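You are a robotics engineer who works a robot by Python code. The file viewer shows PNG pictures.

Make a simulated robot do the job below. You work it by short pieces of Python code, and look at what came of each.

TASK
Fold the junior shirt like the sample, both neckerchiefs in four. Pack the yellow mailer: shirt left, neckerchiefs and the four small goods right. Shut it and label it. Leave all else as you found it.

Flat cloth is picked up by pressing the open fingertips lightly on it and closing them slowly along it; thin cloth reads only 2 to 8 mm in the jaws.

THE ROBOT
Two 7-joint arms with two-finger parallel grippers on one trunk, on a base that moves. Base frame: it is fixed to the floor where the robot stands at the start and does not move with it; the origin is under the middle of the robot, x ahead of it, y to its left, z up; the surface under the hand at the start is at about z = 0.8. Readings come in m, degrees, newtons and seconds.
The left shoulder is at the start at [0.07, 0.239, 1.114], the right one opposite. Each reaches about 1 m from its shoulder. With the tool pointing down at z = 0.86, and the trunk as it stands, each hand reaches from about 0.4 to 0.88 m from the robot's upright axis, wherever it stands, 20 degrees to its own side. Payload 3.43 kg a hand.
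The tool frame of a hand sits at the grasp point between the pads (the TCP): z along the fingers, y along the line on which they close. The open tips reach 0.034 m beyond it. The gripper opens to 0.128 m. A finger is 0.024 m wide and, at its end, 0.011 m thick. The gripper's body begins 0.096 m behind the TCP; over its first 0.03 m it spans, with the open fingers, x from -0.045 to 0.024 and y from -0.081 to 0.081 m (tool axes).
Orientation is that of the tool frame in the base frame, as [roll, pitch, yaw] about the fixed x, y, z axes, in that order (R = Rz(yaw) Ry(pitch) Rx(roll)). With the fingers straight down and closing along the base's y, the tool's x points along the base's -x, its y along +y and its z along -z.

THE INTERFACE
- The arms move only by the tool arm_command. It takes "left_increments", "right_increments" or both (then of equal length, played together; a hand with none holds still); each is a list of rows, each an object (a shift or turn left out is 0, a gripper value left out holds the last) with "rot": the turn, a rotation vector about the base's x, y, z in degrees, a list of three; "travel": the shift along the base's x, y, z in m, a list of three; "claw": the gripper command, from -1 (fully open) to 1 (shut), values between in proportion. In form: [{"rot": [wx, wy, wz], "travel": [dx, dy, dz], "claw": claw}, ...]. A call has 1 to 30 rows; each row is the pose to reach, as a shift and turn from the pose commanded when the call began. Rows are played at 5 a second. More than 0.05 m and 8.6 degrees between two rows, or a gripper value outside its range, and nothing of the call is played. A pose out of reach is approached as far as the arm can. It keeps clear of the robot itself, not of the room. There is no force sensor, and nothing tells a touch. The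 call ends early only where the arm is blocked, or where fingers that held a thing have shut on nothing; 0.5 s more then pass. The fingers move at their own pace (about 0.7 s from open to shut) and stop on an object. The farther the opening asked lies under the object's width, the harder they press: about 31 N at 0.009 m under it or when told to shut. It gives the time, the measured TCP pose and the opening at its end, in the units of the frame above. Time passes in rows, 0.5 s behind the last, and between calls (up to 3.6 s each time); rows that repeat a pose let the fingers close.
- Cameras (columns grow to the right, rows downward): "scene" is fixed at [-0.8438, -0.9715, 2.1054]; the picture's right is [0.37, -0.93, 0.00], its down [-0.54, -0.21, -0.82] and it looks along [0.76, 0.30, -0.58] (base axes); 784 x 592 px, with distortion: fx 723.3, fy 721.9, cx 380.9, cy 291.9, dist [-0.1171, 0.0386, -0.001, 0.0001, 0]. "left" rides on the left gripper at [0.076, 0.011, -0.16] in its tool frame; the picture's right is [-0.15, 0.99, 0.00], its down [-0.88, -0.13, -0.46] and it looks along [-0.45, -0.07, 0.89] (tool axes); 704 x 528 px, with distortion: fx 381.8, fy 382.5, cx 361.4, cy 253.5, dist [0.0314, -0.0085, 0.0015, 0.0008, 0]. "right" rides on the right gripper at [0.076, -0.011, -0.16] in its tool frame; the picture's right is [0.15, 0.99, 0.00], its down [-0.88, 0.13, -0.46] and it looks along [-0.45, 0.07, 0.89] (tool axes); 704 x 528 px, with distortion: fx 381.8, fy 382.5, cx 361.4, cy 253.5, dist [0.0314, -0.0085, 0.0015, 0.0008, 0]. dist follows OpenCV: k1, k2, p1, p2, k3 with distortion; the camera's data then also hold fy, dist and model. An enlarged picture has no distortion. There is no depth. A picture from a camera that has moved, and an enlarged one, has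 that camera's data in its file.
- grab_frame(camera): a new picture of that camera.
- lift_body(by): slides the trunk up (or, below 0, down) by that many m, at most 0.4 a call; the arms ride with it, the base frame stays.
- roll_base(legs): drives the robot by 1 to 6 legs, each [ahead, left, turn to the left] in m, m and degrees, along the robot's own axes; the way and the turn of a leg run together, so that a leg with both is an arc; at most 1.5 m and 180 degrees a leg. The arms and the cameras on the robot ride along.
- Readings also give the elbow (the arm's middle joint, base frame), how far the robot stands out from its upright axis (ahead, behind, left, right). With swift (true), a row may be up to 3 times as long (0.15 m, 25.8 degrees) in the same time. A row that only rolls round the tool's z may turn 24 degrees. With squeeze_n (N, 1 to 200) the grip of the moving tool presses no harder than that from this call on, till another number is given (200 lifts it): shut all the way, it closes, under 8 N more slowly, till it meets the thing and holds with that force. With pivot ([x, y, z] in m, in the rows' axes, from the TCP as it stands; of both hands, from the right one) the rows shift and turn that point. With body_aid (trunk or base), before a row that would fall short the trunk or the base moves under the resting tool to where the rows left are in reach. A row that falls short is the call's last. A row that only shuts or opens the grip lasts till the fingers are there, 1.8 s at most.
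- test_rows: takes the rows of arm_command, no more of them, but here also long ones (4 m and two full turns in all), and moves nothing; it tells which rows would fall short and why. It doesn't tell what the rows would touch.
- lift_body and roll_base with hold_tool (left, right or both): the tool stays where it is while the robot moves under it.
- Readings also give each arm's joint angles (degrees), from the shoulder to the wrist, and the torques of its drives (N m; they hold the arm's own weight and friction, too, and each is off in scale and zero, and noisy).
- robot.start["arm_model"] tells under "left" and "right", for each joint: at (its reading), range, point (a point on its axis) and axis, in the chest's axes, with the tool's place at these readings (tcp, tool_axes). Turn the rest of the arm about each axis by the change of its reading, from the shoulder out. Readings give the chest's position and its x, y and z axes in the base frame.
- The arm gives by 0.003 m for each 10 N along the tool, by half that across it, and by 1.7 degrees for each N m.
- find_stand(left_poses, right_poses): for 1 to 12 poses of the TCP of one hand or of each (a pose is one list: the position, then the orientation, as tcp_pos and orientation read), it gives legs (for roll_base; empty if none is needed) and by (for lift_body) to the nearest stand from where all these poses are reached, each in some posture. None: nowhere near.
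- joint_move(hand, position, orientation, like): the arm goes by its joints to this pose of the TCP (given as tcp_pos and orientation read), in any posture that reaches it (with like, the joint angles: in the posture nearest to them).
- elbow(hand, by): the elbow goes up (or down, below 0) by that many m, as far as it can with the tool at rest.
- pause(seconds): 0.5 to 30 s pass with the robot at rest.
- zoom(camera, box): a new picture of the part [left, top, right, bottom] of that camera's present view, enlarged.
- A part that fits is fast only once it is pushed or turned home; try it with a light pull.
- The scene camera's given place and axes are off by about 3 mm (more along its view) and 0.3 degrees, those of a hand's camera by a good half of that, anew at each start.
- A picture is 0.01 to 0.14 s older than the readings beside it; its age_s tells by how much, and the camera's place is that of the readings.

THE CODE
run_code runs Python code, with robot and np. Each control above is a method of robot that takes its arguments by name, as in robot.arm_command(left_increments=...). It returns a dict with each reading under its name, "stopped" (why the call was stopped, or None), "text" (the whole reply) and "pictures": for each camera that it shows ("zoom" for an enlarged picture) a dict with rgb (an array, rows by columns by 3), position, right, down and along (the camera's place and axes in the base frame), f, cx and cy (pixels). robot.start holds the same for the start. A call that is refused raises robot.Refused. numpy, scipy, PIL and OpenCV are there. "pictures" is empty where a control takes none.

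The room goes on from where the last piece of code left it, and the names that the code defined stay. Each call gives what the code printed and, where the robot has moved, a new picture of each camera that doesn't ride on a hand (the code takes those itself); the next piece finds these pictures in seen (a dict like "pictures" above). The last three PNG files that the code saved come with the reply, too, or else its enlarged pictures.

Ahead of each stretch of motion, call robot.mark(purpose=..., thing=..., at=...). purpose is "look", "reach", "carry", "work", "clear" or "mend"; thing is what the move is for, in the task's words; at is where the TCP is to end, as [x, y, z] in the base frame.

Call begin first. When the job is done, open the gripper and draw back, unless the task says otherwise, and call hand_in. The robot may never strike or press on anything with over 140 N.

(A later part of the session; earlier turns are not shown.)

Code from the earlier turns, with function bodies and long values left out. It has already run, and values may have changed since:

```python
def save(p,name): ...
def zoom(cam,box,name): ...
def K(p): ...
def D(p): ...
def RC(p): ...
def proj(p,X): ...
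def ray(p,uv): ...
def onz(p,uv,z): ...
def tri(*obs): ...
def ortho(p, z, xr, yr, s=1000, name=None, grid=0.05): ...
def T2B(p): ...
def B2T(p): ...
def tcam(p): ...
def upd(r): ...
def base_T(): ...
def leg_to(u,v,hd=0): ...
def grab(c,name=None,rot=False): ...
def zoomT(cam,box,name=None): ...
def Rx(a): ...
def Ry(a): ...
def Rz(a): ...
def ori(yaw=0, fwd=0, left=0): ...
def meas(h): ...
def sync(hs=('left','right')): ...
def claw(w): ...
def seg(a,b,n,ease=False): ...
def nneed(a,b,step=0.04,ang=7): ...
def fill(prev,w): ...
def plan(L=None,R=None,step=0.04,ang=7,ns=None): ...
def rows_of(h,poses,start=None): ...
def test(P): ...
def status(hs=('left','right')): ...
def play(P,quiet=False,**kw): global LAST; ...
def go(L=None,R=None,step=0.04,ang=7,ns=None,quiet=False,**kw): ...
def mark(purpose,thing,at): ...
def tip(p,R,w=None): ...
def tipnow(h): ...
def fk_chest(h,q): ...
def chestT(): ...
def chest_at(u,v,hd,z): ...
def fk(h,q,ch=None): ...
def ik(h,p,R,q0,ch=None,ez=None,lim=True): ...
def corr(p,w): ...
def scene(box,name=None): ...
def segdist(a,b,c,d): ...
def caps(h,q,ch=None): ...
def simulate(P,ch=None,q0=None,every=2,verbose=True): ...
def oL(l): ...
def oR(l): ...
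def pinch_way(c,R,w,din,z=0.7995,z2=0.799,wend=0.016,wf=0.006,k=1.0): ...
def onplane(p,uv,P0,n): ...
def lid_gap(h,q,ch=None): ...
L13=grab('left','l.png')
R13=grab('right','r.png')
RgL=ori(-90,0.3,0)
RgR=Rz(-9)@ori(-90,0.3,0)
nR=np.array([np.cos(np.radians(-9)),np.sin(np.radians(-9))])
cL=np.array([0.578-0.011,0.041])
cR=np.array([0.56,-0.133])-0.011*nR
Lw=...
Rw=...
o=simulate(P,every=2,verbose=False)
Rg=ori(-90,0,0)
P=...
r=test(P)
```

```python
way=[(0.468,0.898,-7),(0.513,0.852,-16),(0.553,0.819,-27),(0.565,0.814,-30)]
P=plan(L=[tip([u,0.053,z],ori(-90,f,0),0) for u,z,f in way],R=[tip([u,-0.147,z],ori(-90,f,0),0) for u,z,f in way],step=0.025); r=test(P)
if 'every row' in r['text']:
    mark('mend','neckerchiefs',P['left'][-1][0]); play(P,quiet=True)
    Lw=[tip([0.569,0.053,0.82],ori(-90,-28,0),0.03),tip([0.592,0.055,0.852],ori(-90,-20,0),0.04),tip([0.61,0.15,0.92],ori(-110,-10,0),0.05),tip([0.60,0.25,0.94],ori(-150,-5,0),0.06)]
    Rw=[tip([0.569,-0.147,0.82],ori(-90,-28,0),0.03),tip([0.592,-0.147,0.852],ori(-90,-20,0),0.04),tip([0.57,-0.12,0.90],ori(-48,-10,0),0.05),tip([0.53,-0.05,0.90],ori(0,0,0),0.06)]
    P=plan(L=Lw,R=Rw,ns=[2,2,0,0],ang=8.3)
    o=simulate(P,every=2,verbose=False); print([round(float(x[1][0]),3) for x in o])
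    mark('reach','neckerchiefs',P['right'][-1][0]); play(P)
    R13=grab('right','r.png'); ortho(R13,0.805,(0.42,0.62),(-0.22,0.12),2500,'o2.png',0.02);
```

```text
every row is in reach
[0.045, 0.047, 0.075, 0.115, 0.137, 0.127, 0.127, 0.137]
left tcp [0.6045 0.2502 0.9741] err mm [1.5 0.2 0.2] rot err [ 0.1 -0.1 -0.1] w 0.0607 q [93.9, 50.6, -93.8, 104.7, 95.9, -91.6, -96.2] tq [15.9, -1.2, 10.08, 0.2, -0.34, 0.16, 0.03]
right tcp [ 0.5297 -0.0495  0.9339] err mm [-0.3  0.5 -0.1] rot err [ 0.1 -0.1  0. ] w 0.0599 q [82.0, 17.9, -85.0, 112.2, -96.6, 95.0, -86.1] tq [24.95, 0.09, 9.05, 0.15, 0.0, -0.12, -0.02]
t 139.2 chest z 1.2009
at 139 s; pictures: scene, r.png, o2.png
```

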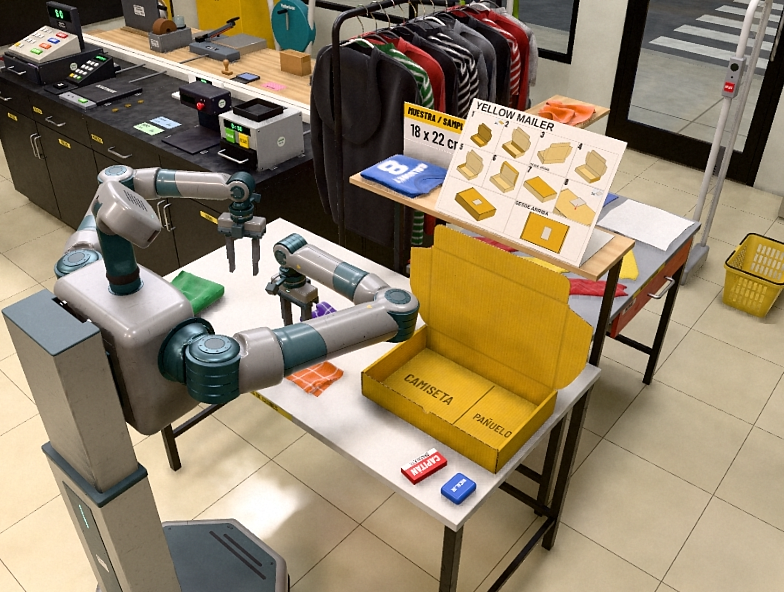

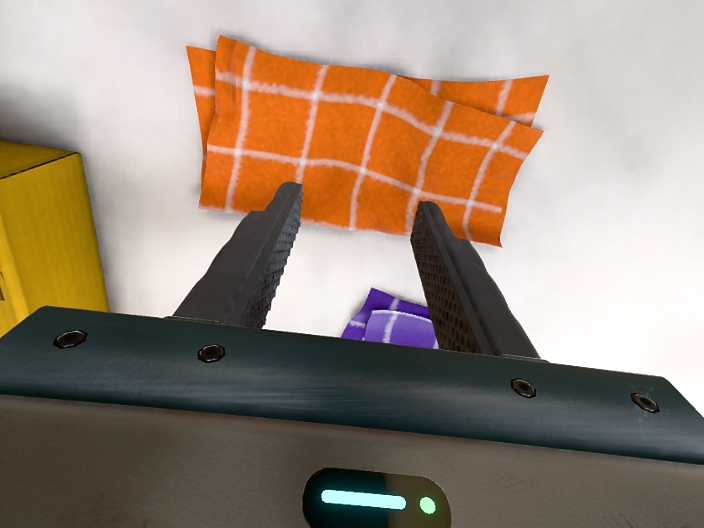

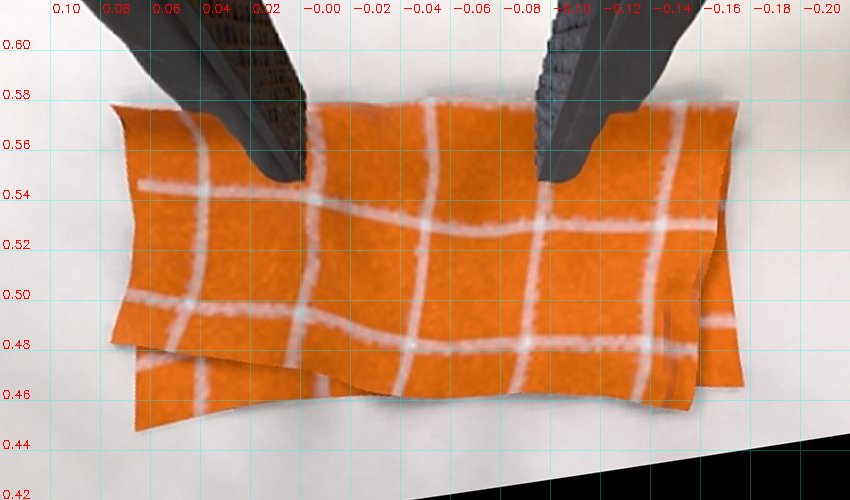

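```python
Rg=ori(0,0,0.2)
cR=[0.524,0.055]
P=plan(R=[tip(cR+[0.835],Rg,0.041)]+pinch_way(cR,Rg,0.041,[0,-1],0.7985,0.7985,0.014,0.003),ns=[4,1,2,5,1,1])
o=simulate(P,every=3,verbose=False); print([round(float(x[1][0]),3) for x in o])
mark('reach','neckerchiefs',P['right'][-1][0]); play(P)
R12=grab('right','r.png'); zr=zoomT('right',[200,30,500,330],'z2.png')
```

```text
[0.093, 0.091, 0.096, 0.102, 0.107]
right tcp [0.5242 0.0389 0.8353] err mm [0.2 3.1 2.8] rot err [ 0.3 -0.3  0.1] w 0.0044 q [74.7, 6.3, -92.0, 100.3, -106.2, 88.7, -85.5] tq [21.78, -0.1, 5.09, 1.33, 0.04, 0.44, -0.1]
t 142.3 chest z 1.2011
at 142 s; pictures: scene, r.png, z2.png
```

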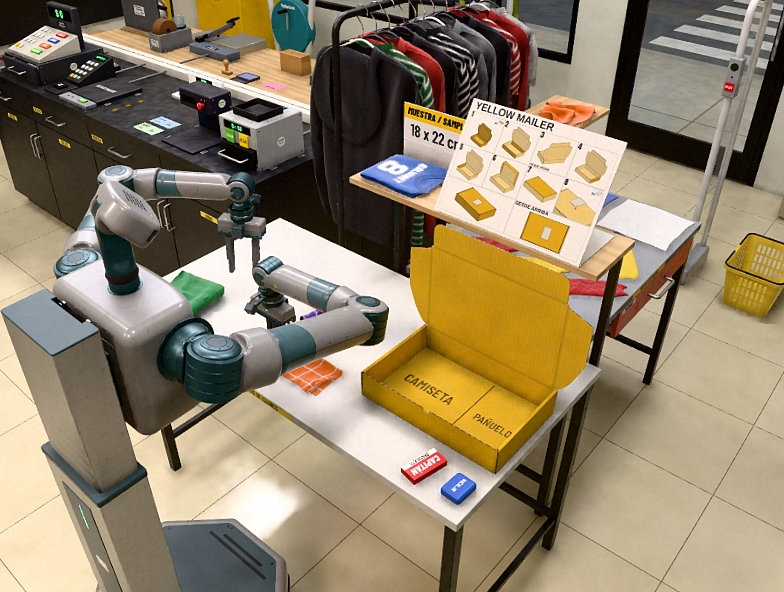

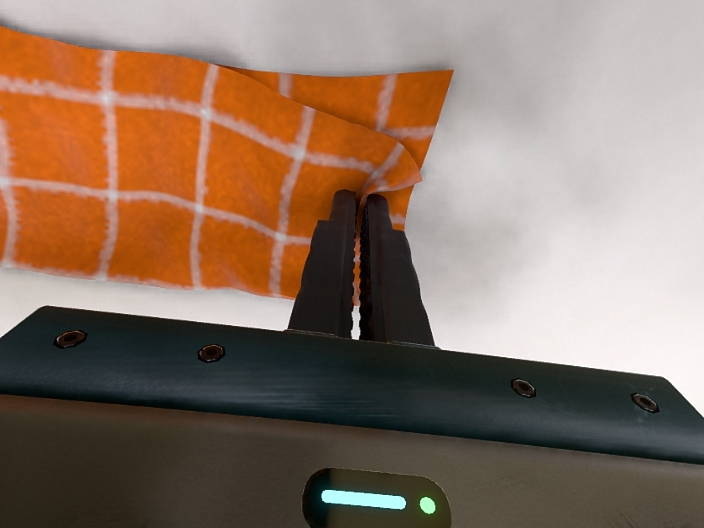

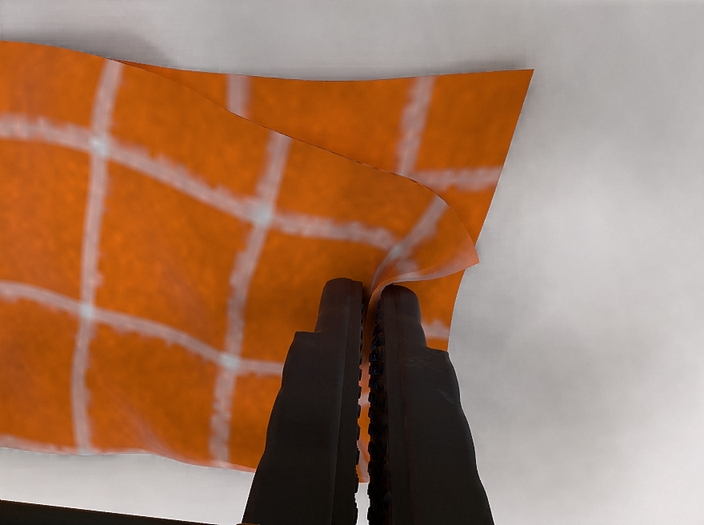

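```python
Rg=ori(0,0,0)
mark('mend','neckerchiefs',[0.498,0.04,0.845])
go(R=[tip([0.519,0.037,0.818],Rg,0),tip([0.497,0.039,0.812],Rg,0),tip([0.497,0.046,0.812],Rg,0.03),tip([0.51,0.056,0.84],ori(0,0,-1.3),0.043)],ns=[2,2,2,2])
R13=grab('right','r.png'); ortho(R13,0.805,(0.42,0.62),(-0.22,0.12),2500,'o2.png',0.02);
```

```text
right tcp [0.5099 0.057  0.8737] err mm [-0.1  0.3 -0.3] rot err [ 0.4  0.  -0. ] w 0.0429 q [77.8, 3.2, -90.2, 101.1, -102.3, 92.4, -82.0] tq [25.97, -2.26, 9.63, 2.2, 0.11, 0.08, -0.12]
t 144.3 chest z 1.201
at 144 s; pictures: scene, r.png, o2.png
```

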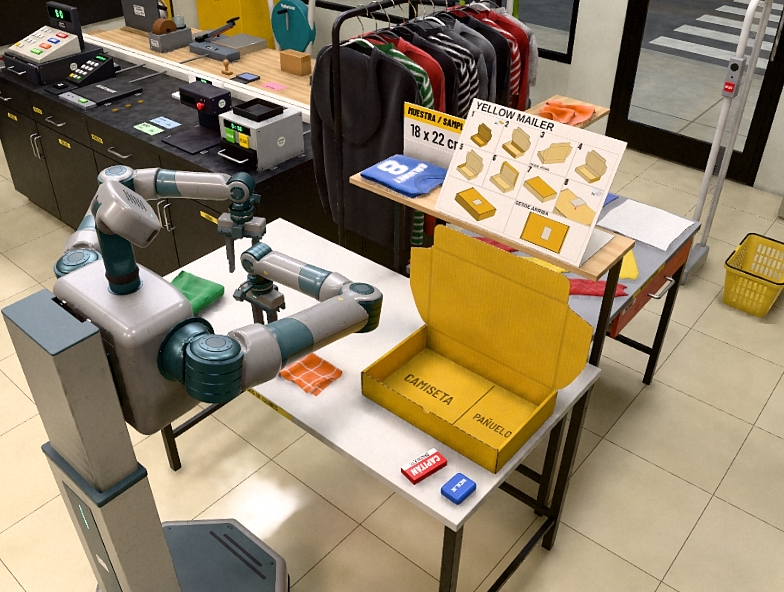

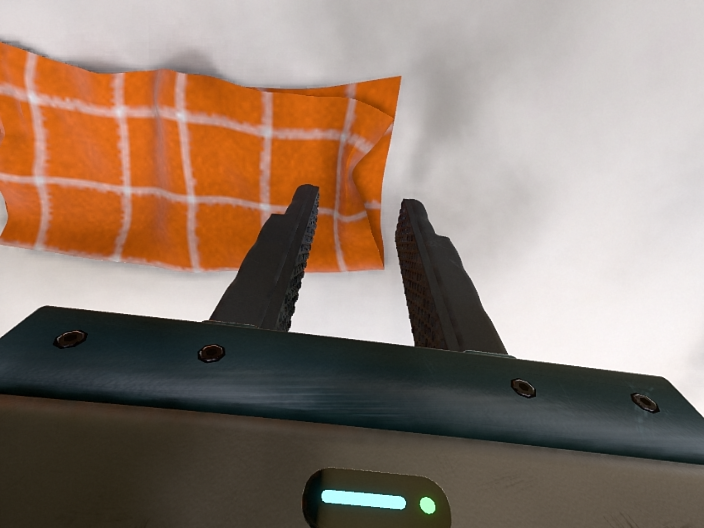

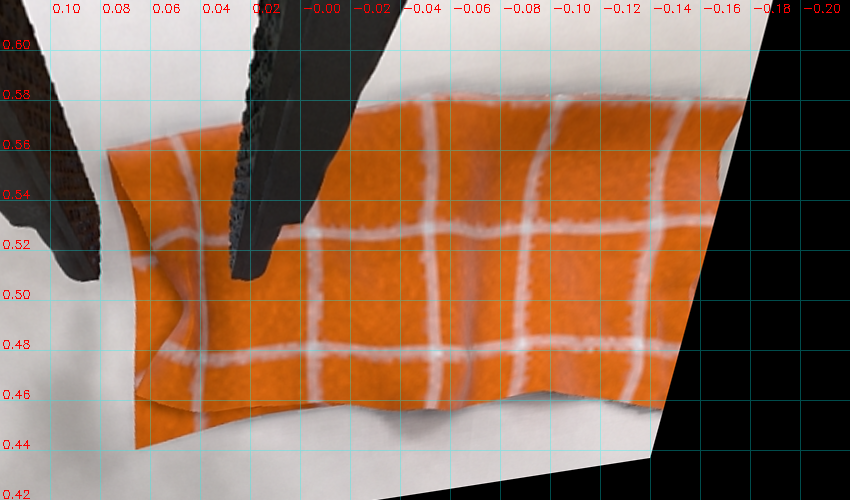

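```python
Rg=ori(0,0,-1.7)
cR=[0.512,0.053]
mark('work','neckerchiefs',[0.512,0.033,0.834])
go(R=pinch_way(cR,Rg,0.044,[0,-1],0.7985,0.798,0.014,0.003),ns=[2,2,5,1,1])
R12=grab('right','r.png'); zr=zoomT('right',[200,30,500,330],'z2.png')
```

```text
right tcp [0.5117 0.0363 0.8351] err mm [-0.3  2.7  3.1] rot err [ 0.4 -0.1  0.3] w 0.0048 q [75.2, 5.7, -93.1, 101.6, -105.5, 89.8, -83.6] tq [22.44, 0.38, 5.0, 1.75, 0.14, 0.51, -0.05]
t 146.6 chest z 1.2011
at 147 s; pictures: scene, r.png, z2.png
```

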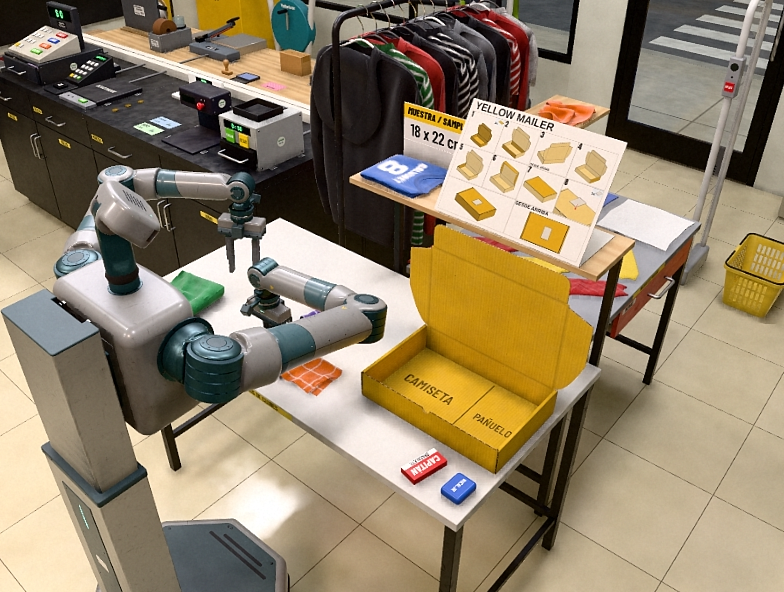

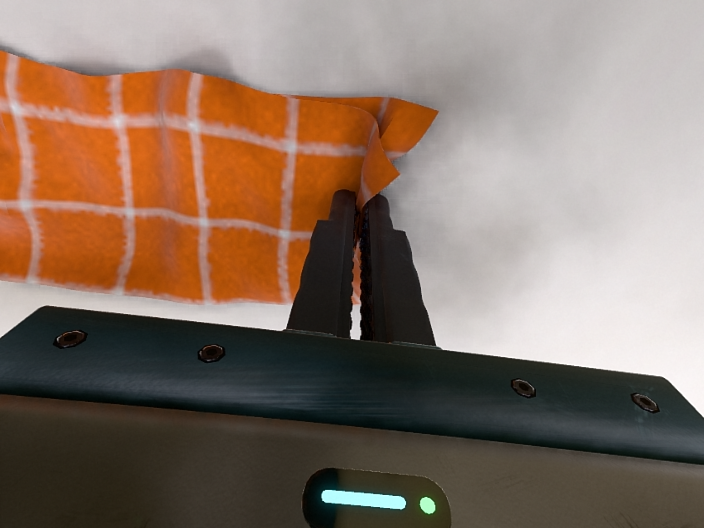

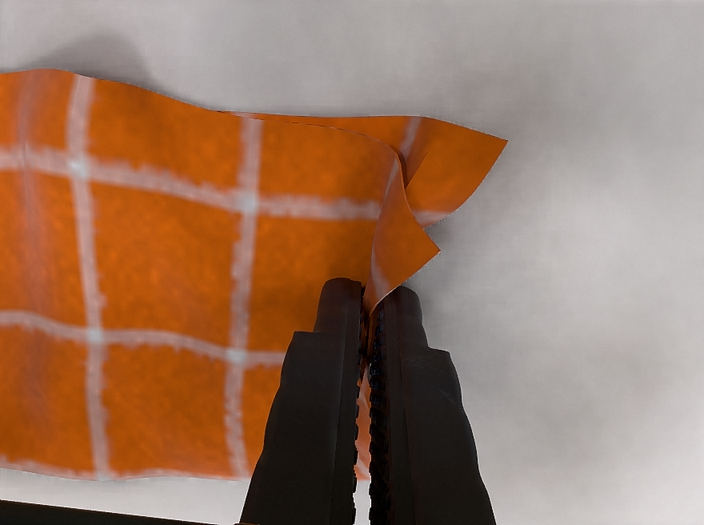

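```python
mark('work','neckerchiefs',[0.524,-0.132,0.85])
go(R=[tip([0.514,0.018,0.84],ori(0,0,1),0),tip([0.518,-0.03,0.876],ori(0,0,7),0)],step=0.025)
R12=grab('right','r.png'); z=scene([250,320,370,410],'z3.png')
```

```text
right tcp [ 0.5175 -0.0333  0.9097] err mm [-0.5  0.8 -0. ] rot err [ 0.2 -0.3  0.3] w 0.0033 q [78.7, 19.6, -85.7, 115.0, -100.5, 87.7, -85.6] tq [25.82, -0.68, 9.32, 1.09, 0.09, -0.1, -0.12]
t 148.1 chest z 1.2011
at 148 s; pictures: scene, r.png, z3.png
```

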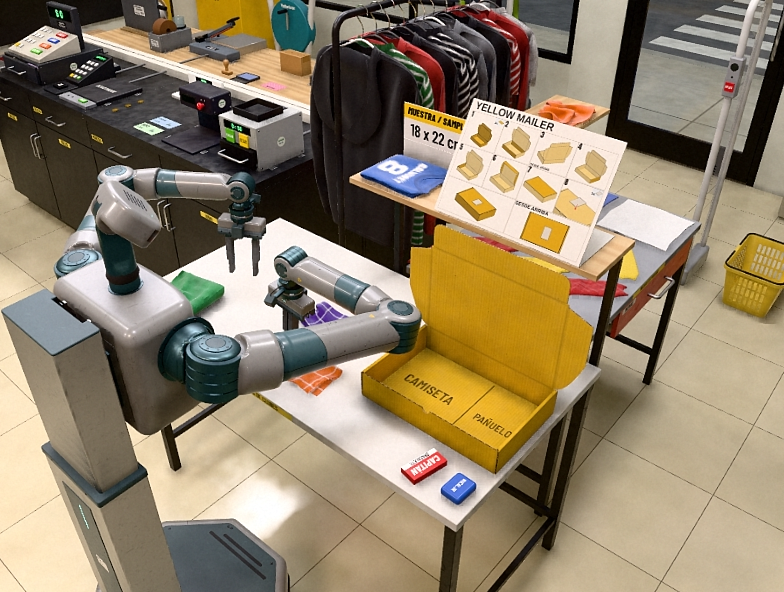

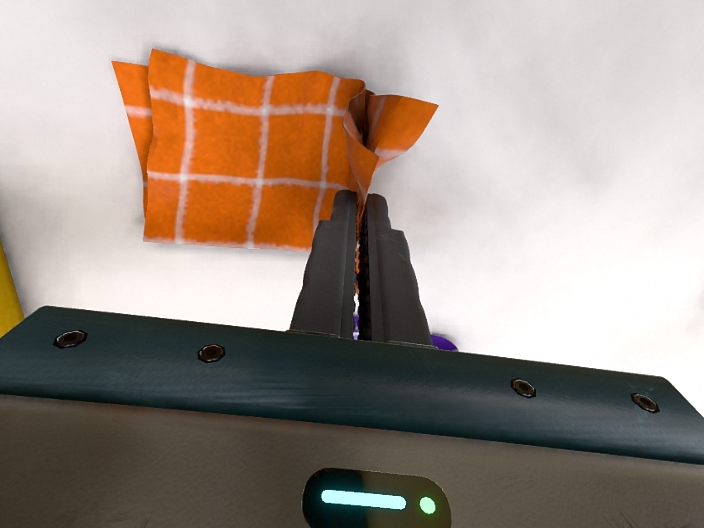

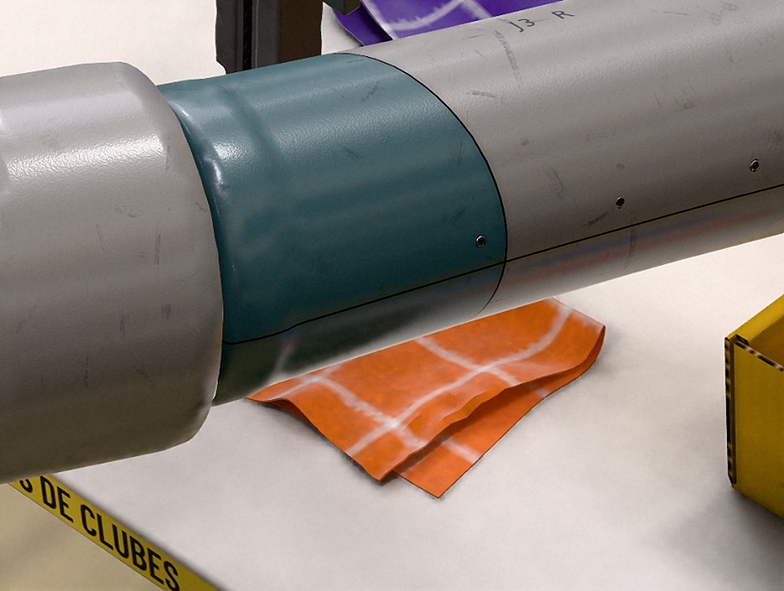

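```python
P=plan(R=[tip([0.522,-0.085,0.872],ori(0,0,18),0),tip([0.524,-0.131,0.832],ori(0,0,30),0)],step=0.025); r=test(P)
if 'every row' in r['text']: play(P)
R12=grab('right','r.png'); z=scene([270,330,380,420],'z3.png')
```

```text
every row is in reach
right tcp [ 0.5243 -0.1483  0.8608] err mm [ 0.3 -0.3 -0.6] rot err [ 0.4 -0.1 -0.1] w 0.0033 q [63.5, 46.9, -78.6, 121.0, -99.9, 63.0, -110.1] tq [20.82, 3.63, 9.04, 2.57, 0.21, -0.67, -0.07]
t 150.0 chest z 1.2011
at 150 s; pictures: scene, r.png, z3.png
```

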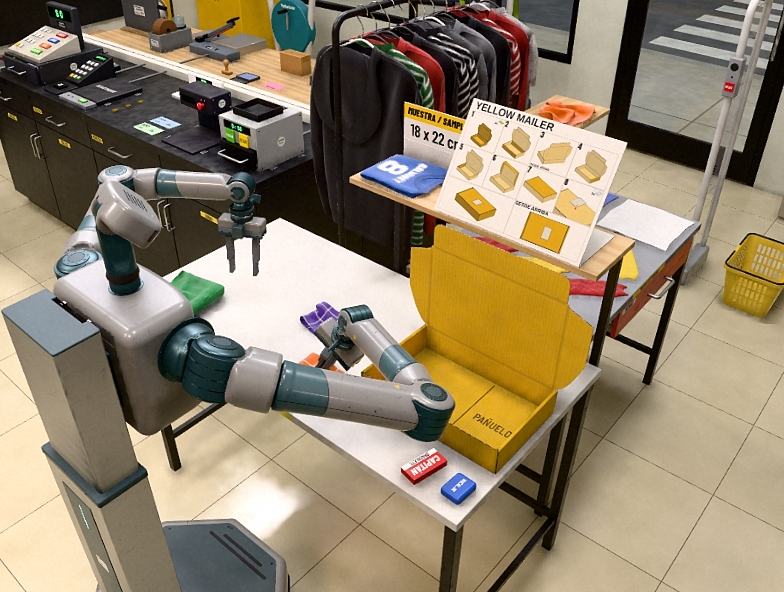

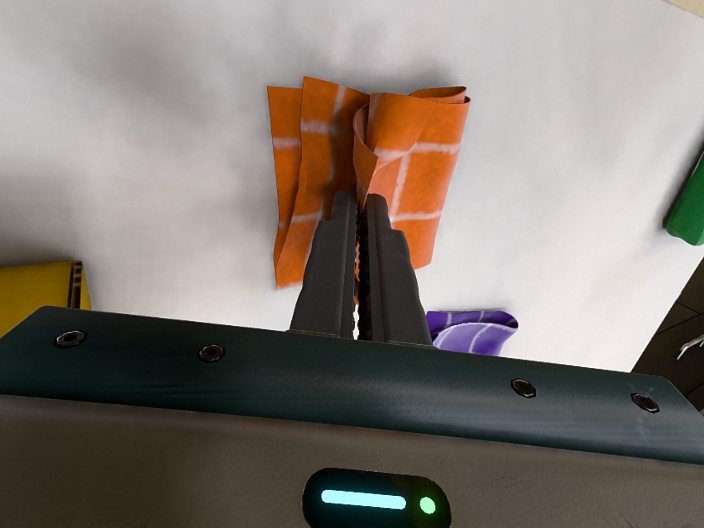

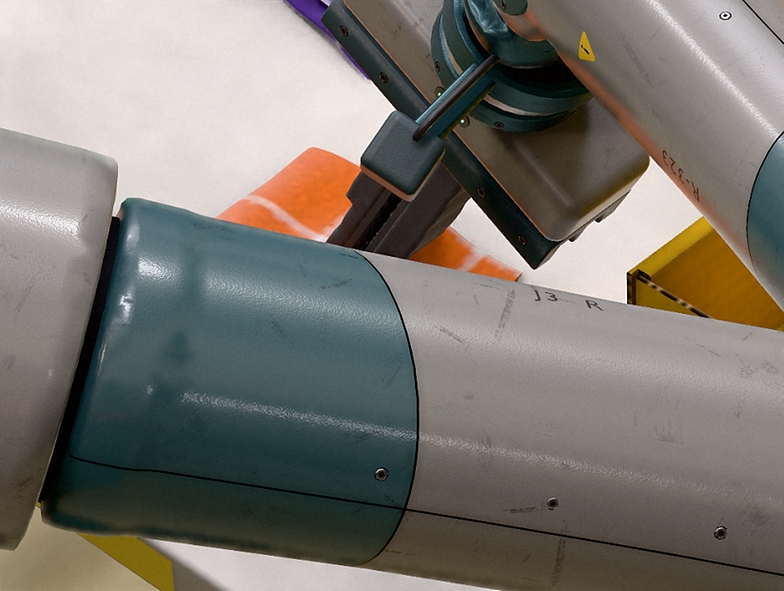

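```python
P=plan(R=[tip([0.524,-0.134,0.823],ori(0,0,26),0),tip([0.524,-0.149,0.822],ori(0,0,16),0.034),tip([0.522,-0.185,0.821],ori(0,0,3),0.034),tip([0.52,-0.17,0.86],ori(0,0,0),0.04),tip([0.52,-0.11,0.91],ori(0,0,0),0.05)],ns=[1,2,2,1,2]); r=test(P)
mark('clear','neckerchiefs',P['right'][-1][0])
if 'every row' in r['text']: play(P)
R13=grab('right','r.png'); ortho(R13,0.806,(0.42,0.62),(-0.22,0.04),2500,'o2.png',0.02); z=scene([270,330,380,420],'z3.png')
```

```text
every row is in reach
right tcp [ 0.5199 -0.1096  0.9439] err mm [-0.1  0.4 -0.1] rot err [-0.  -0.1 -0.1] w 0.05 q [81.5, 25.9, -82.9, 118.9, -95.4, 96.6, -87.5] tq [24.49, 0.86, 8.7, 0.56, -0.02, -0.05, -0.05]
t 152.3 chest z 1.2011
at 152 s; pictures: scene, r.png, o2.png, z3.png
```

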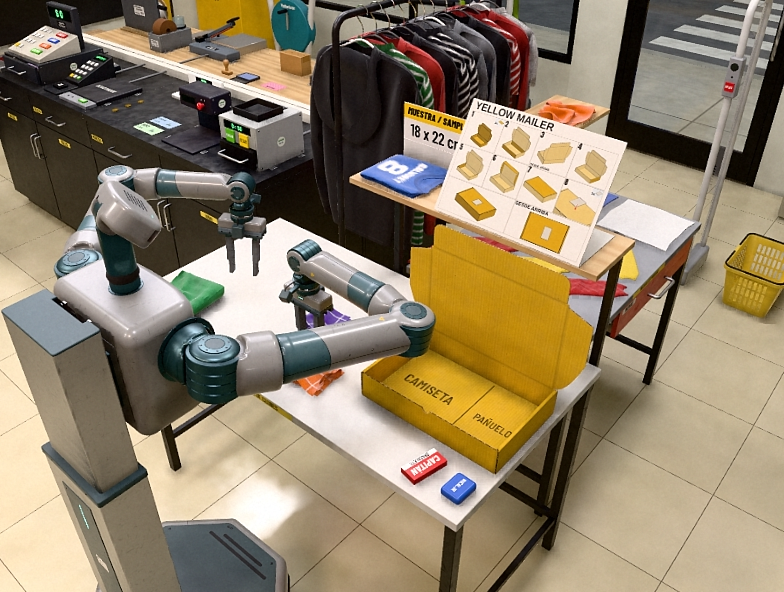

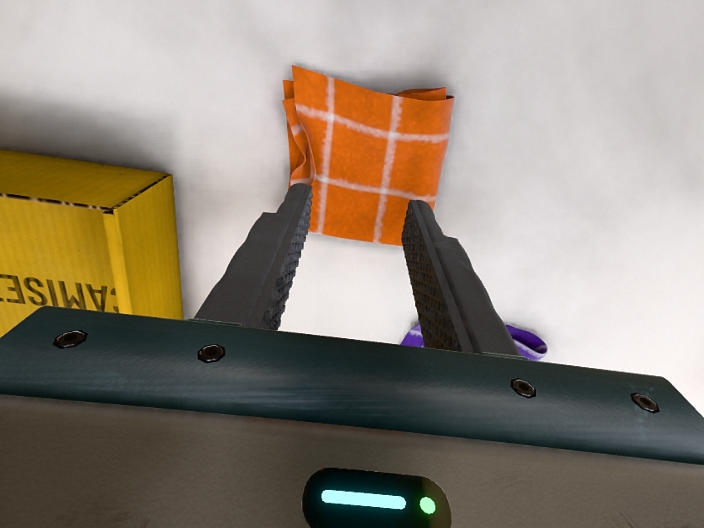

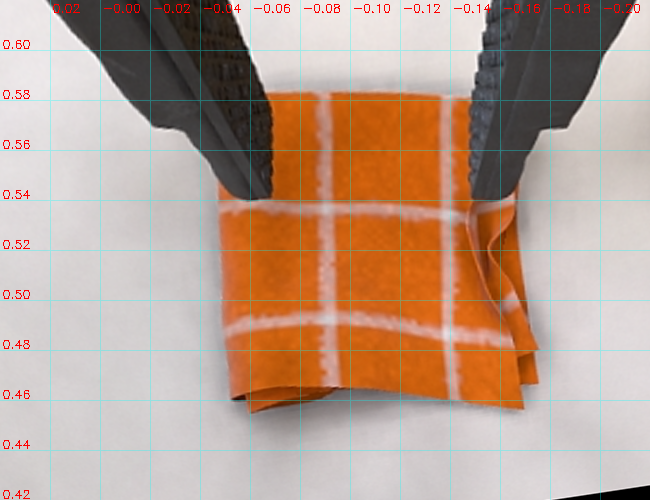

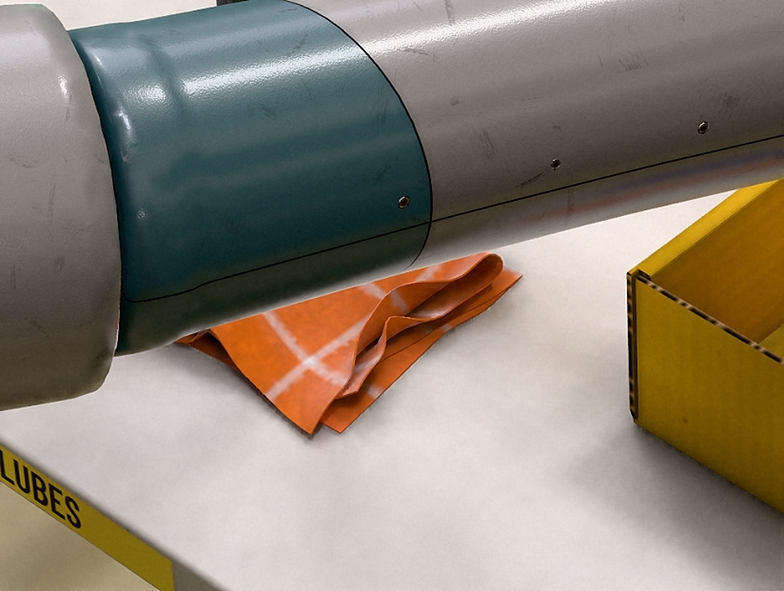

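```python
mark('reach','junior shirt',[0.52,0.32,0.944])
r=upd(robot.roll_base(legs=[leg_to(0.02,0.38,0)])); sync(); print(base_T()); status()
L9=grab('left','l.png'); R9=grab('right','r.png')
```

```text
[ 0.0223  0.3773 -0.2   ]
left tcp [0.597  0.6713 0.9725] err mm [0. 0. 0.] rot err [0. 0. 0.] w 0.0607 q [93.7, 50.5, -93.8, 104.6, 95.7, -91.5, -96.1] tq [16.11, -0.96, 10.15, 0.4, -0.27, 0.23, -0.06]
right tcp [0.5097 0.3125 0.9436] err mm [0. 0. 0.] rot err [0. 0. 0.] w 0.05 q [81.5, 25.9, -82.9, 118.9, -95.4, 96.5, -87.5] tq [25.46, 0.38, 8.62, 0.55, 0.05, 0.02, 0.02]
t 155.4 chest z 1.2011
at 155 s; pictures: scene, l.png, r.png
```

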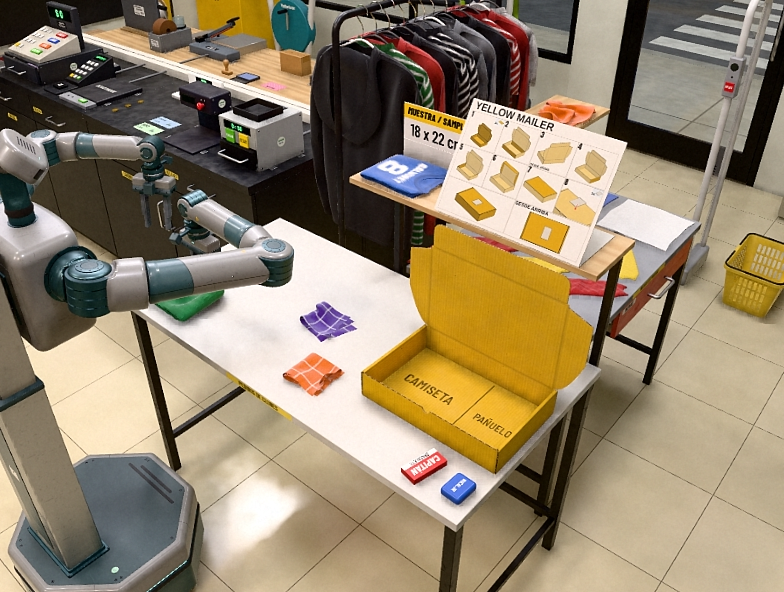

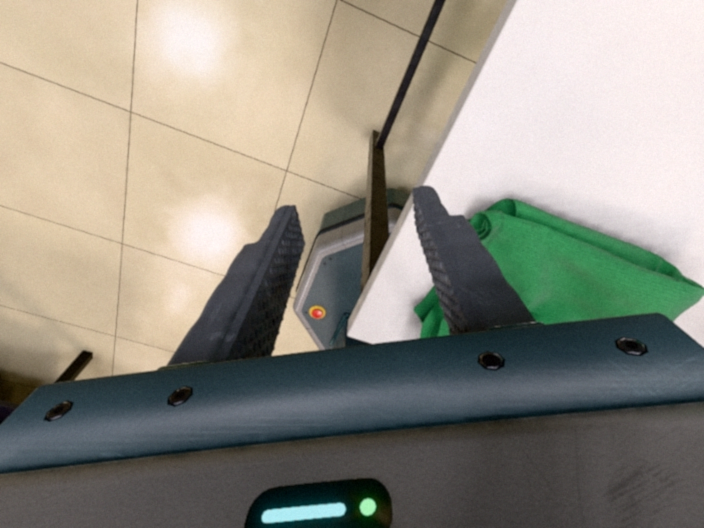

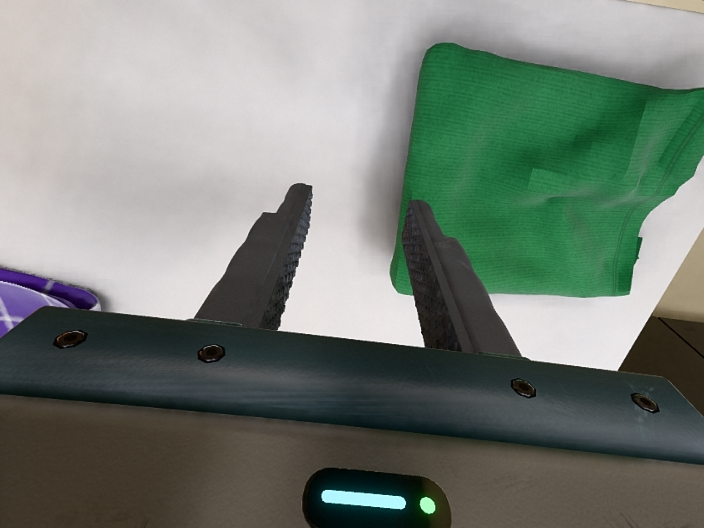

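```python
uL,uR=0.570,0.453
Lw=[tip([0.59,0.58,0.92],ori(-175,-5,-3),0.08),tip([uL,0.539,0.885],oL(-4),0.08)]
Rw=[tip([0.46,0.44,0.90],ori(0,4,-2),0.08),tip([uR,0.535,0.885],oR(-4),0.08)]
P=plan(L=Lw,R=Rw,ang=8); r=test(P)
o=simulate(P,every=2,verbose=False); print([round(float(x[1][0]),3) for x in o])
if 'every row' in r['text'] and min(x[1][0] for x in o)>0.015:
    mark('reach','junior shirt',P['left'][-1][0]); play(P)
    L14=grab('left','l.png'); R14=grab('right','r.png'); z=scene([120,230,260,350],'z3.png')
```

```text
every row is in reach
[0.108, 0.066, 0.048, 0.045]
left tcp [0.5726 0.5411 0.919 ] err mm [-0.3 -0.3  0.2] rot err [0.1 0.  0. ] w 0.0795 q [87.2, 39.4, -93.3, 109.1, 92.1, -83.9, -110.6] tq [17.0, 0.1, 10.06, 1.42, -0.34, 0.29, -0.07]
right tcp [0.4503 0.5369 0.9187] err mm [ 0.2 -0.5 -0.1] rot err [-0.2 -0.  -0.1] w 0.0799 q [84.0, -7.8, -91.7, 101.9, -99.6, 96.0, -70.8] tq [23.8, -1.18, 9.9, 0.75, -0.03, 0.03, -0.07]
t 157.8 chest z 1.2013
at 158 s; pictures: scene, l.png, r.png, z3.png
```

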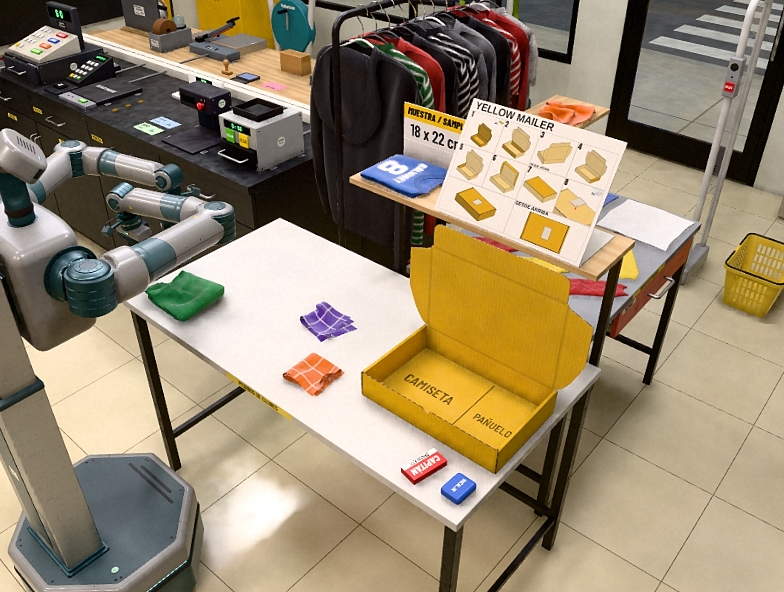

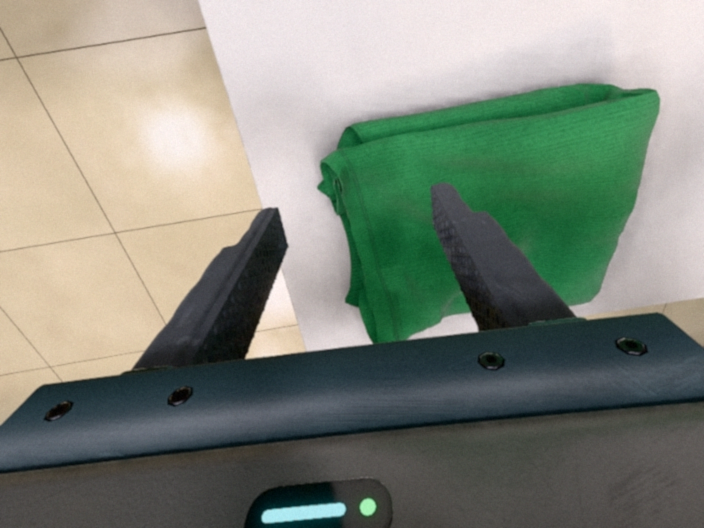

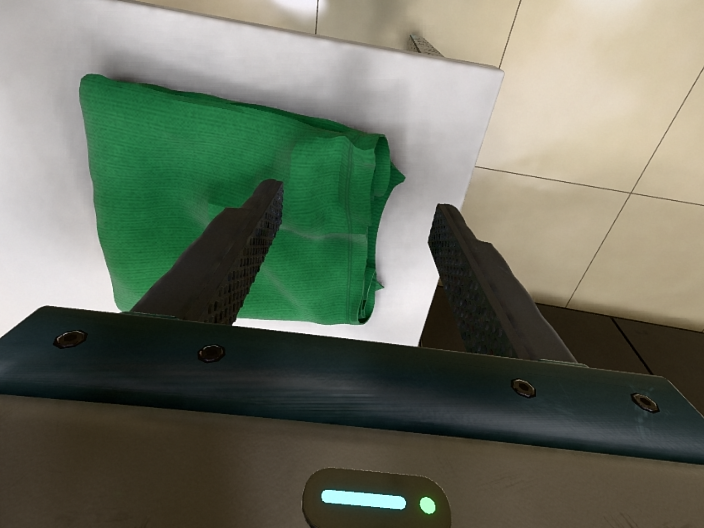

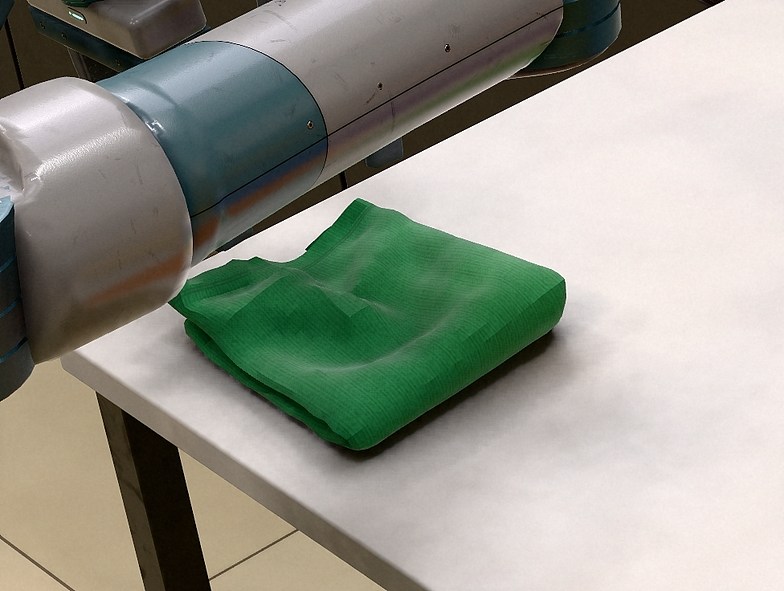

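```python
def sway(u,o):
    return [tip([u,0.538,0.83],o(-4),0.072),tip([u,0.538,0.801],o(-4),0.072),tip([u,0.514,0.80],o(-7),0.024),tip([u,0.508,0.80],o(-7),0.0),(None,None,0.0)]
mark('work','junior shirt',[0.568,0.51,0.834])
go(L=sway(0.568,oL),R=sway(0.453,oR),ns=[2,3,7,1,1])
L14=grab('left','l.png'); R14=grab('right','r.png'); z=scene([120,240,250,340],'z3.png')
```

```text
left tcp [0.5703 0.5123 0.8406] err mm [-0.6  0.2  7. ] rot err [ 0.1 -0.4 -0.1] w 0.0081 q [79.7, 36.6, -95.6, 106.0, 85.3, -76.3, -110.6] tq [13.3, -0.74, 6.13, 1.66, -0.57, 0.62, -0.03]
right tcp [0.4489 0.5139 0.8402] err mm [-1.2  1.8  6.6] rot err [ 0.2 -0.3  0.2] w 0.0078 q [78.8, -6.4, -99.4, 101.2, -105.6, 92.4, -71.6] tq [17.52, 0.1, 2.05, 0.45, 0.42, 0.13, -0.08]
t 161.1 chest z 1.2018
at 161 s; pictures: scene, l.png, r.png, z3.png
```

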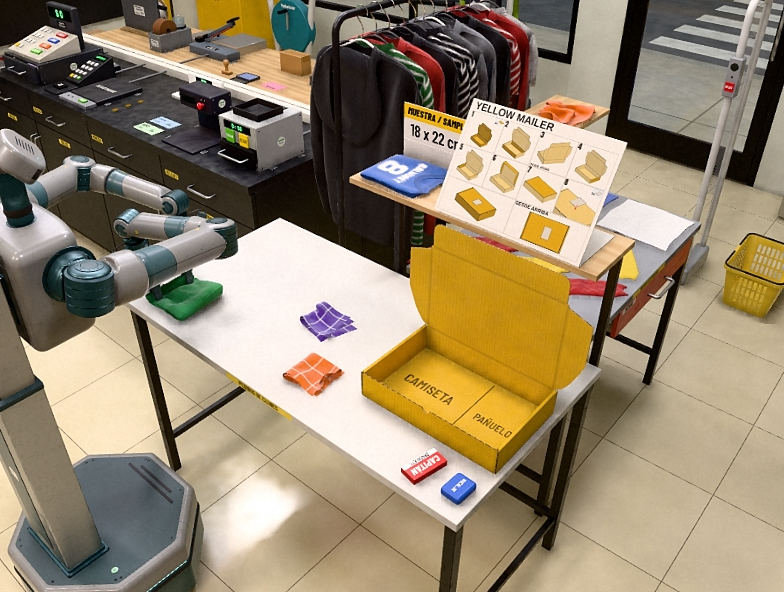

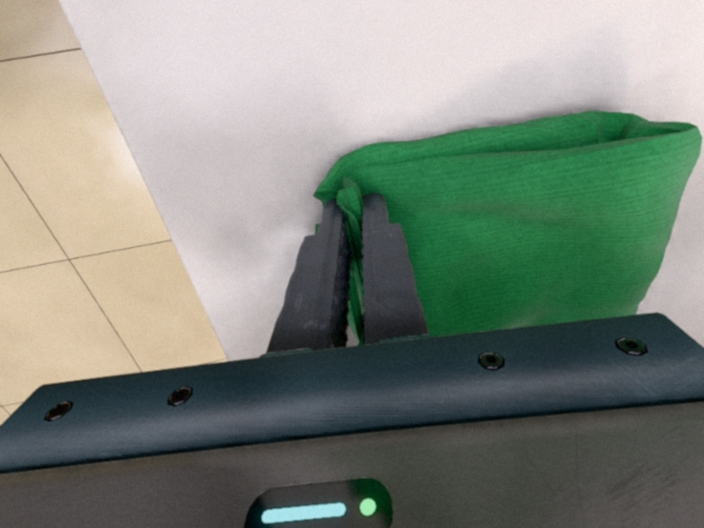

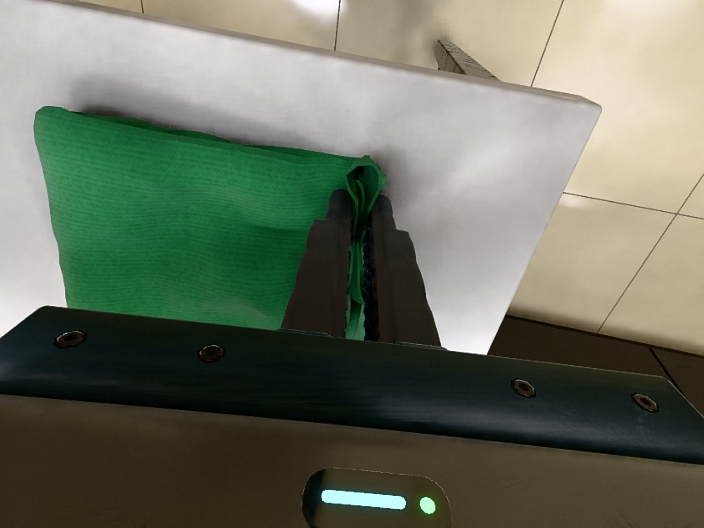

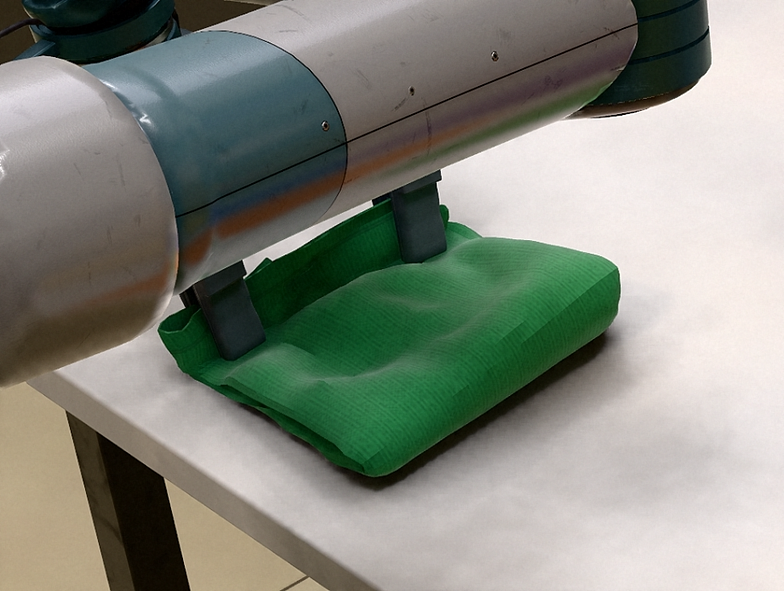

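```python
zl=zoomT('left',[240,120,460,290],'z1.png'); zr=zoomT('right',[260,125,460,275],'z2.png')
```

```text
at 161 s; pictures: z1.png, z2.png
```

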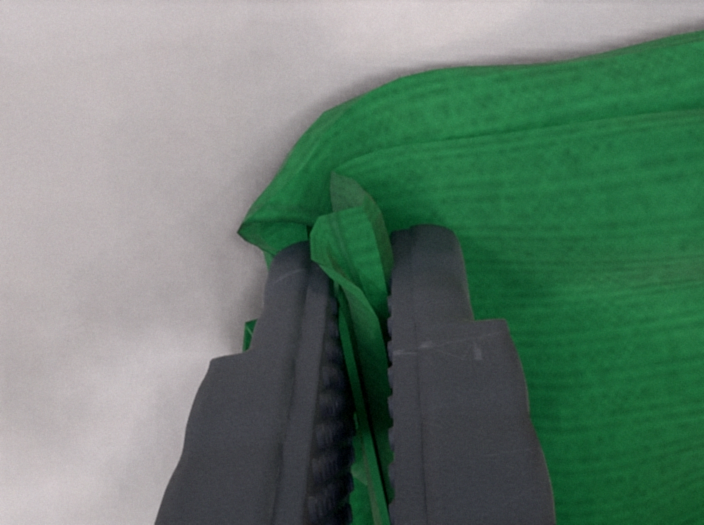

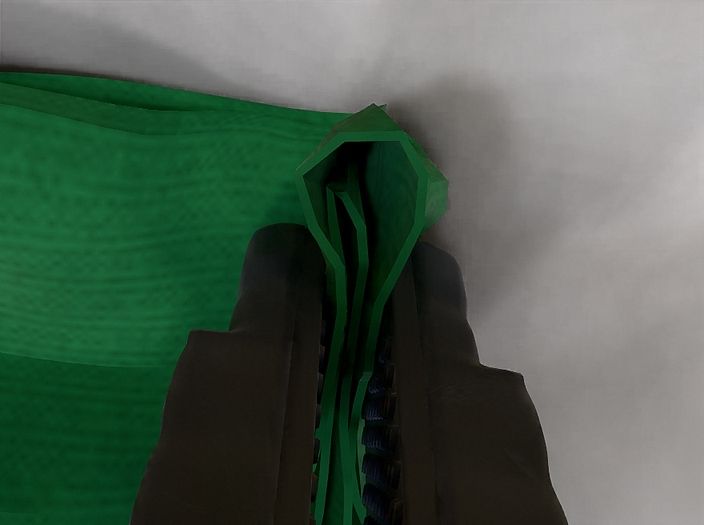

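```python
z=scene([138,272,188,312],'z3.png'); zl=zoomT('left',[200,150,420,370],'z1.png')
```

```text
at 161 s; pictures: z3.png, z1.png
```

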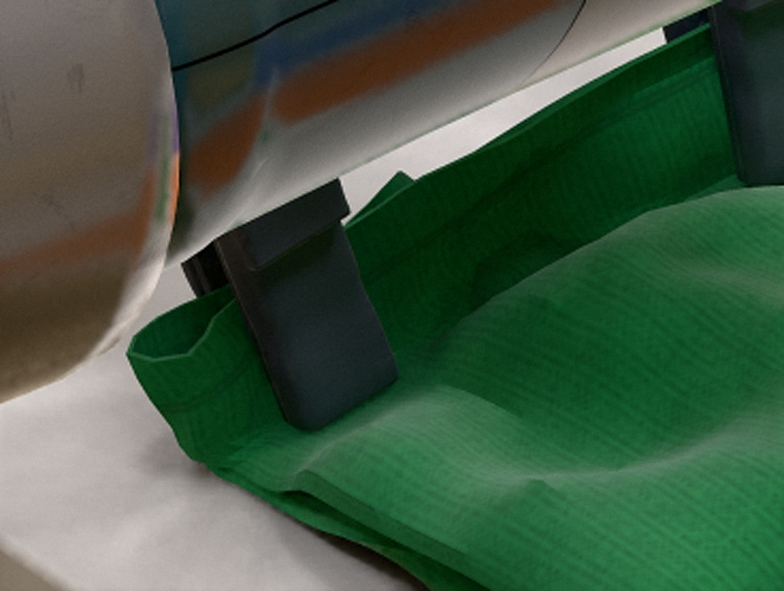

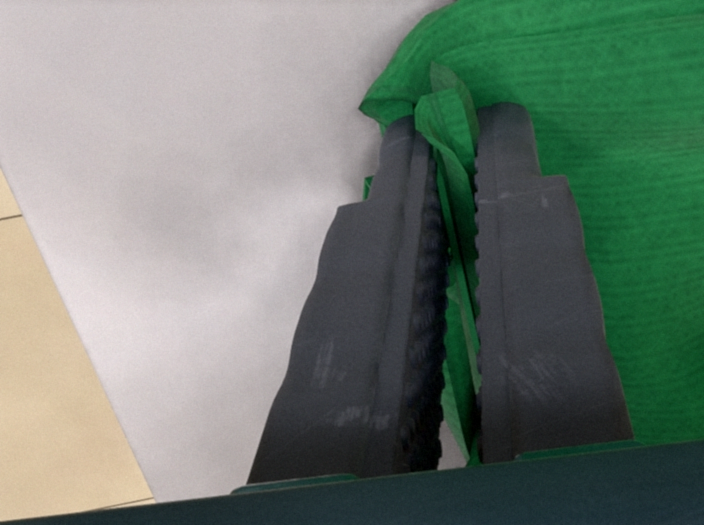

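```python
def oL2(l): return ori(-180,-2,l)
u=0.571
Lw=[tip([0.569,0.512,0.815],oL(-7),0.02),tip([u,0.536,0.835],oL2(-12),0.072),tip([u,0.536,0.8075],oL2(-12),0.072)]
P=plan(L=Lw,ns=[1,3,3]); 
o=simulate(P,every=2,verbose=False); print([round(float(x[1][0]),3) for x in o])
mark('mend','junior shirt',P['left'][-1][0]); play(P)
L14=grab('left','l.png'); zl=zoomT('left',[200,100,500,325],'z1.png')
```

```text
[0.049, 0.047, 0.044, 0.044]
left tcp [0.5707 0.5427 0.8435] err mm [-1.5 -0.3  2.8] rot err [0.1 0.1 0. ] w 0.0718 q [77.9, 43.4, -93.3, 109.2, 84.5, -72.0, -114.6] tq [16.22, 0.46, 9.15, 1.71, -0.59, 0.49, -0.07]
t 163.1 chest z 1.2018
at 163 s; pictures: scene, l.png, z1.png
```

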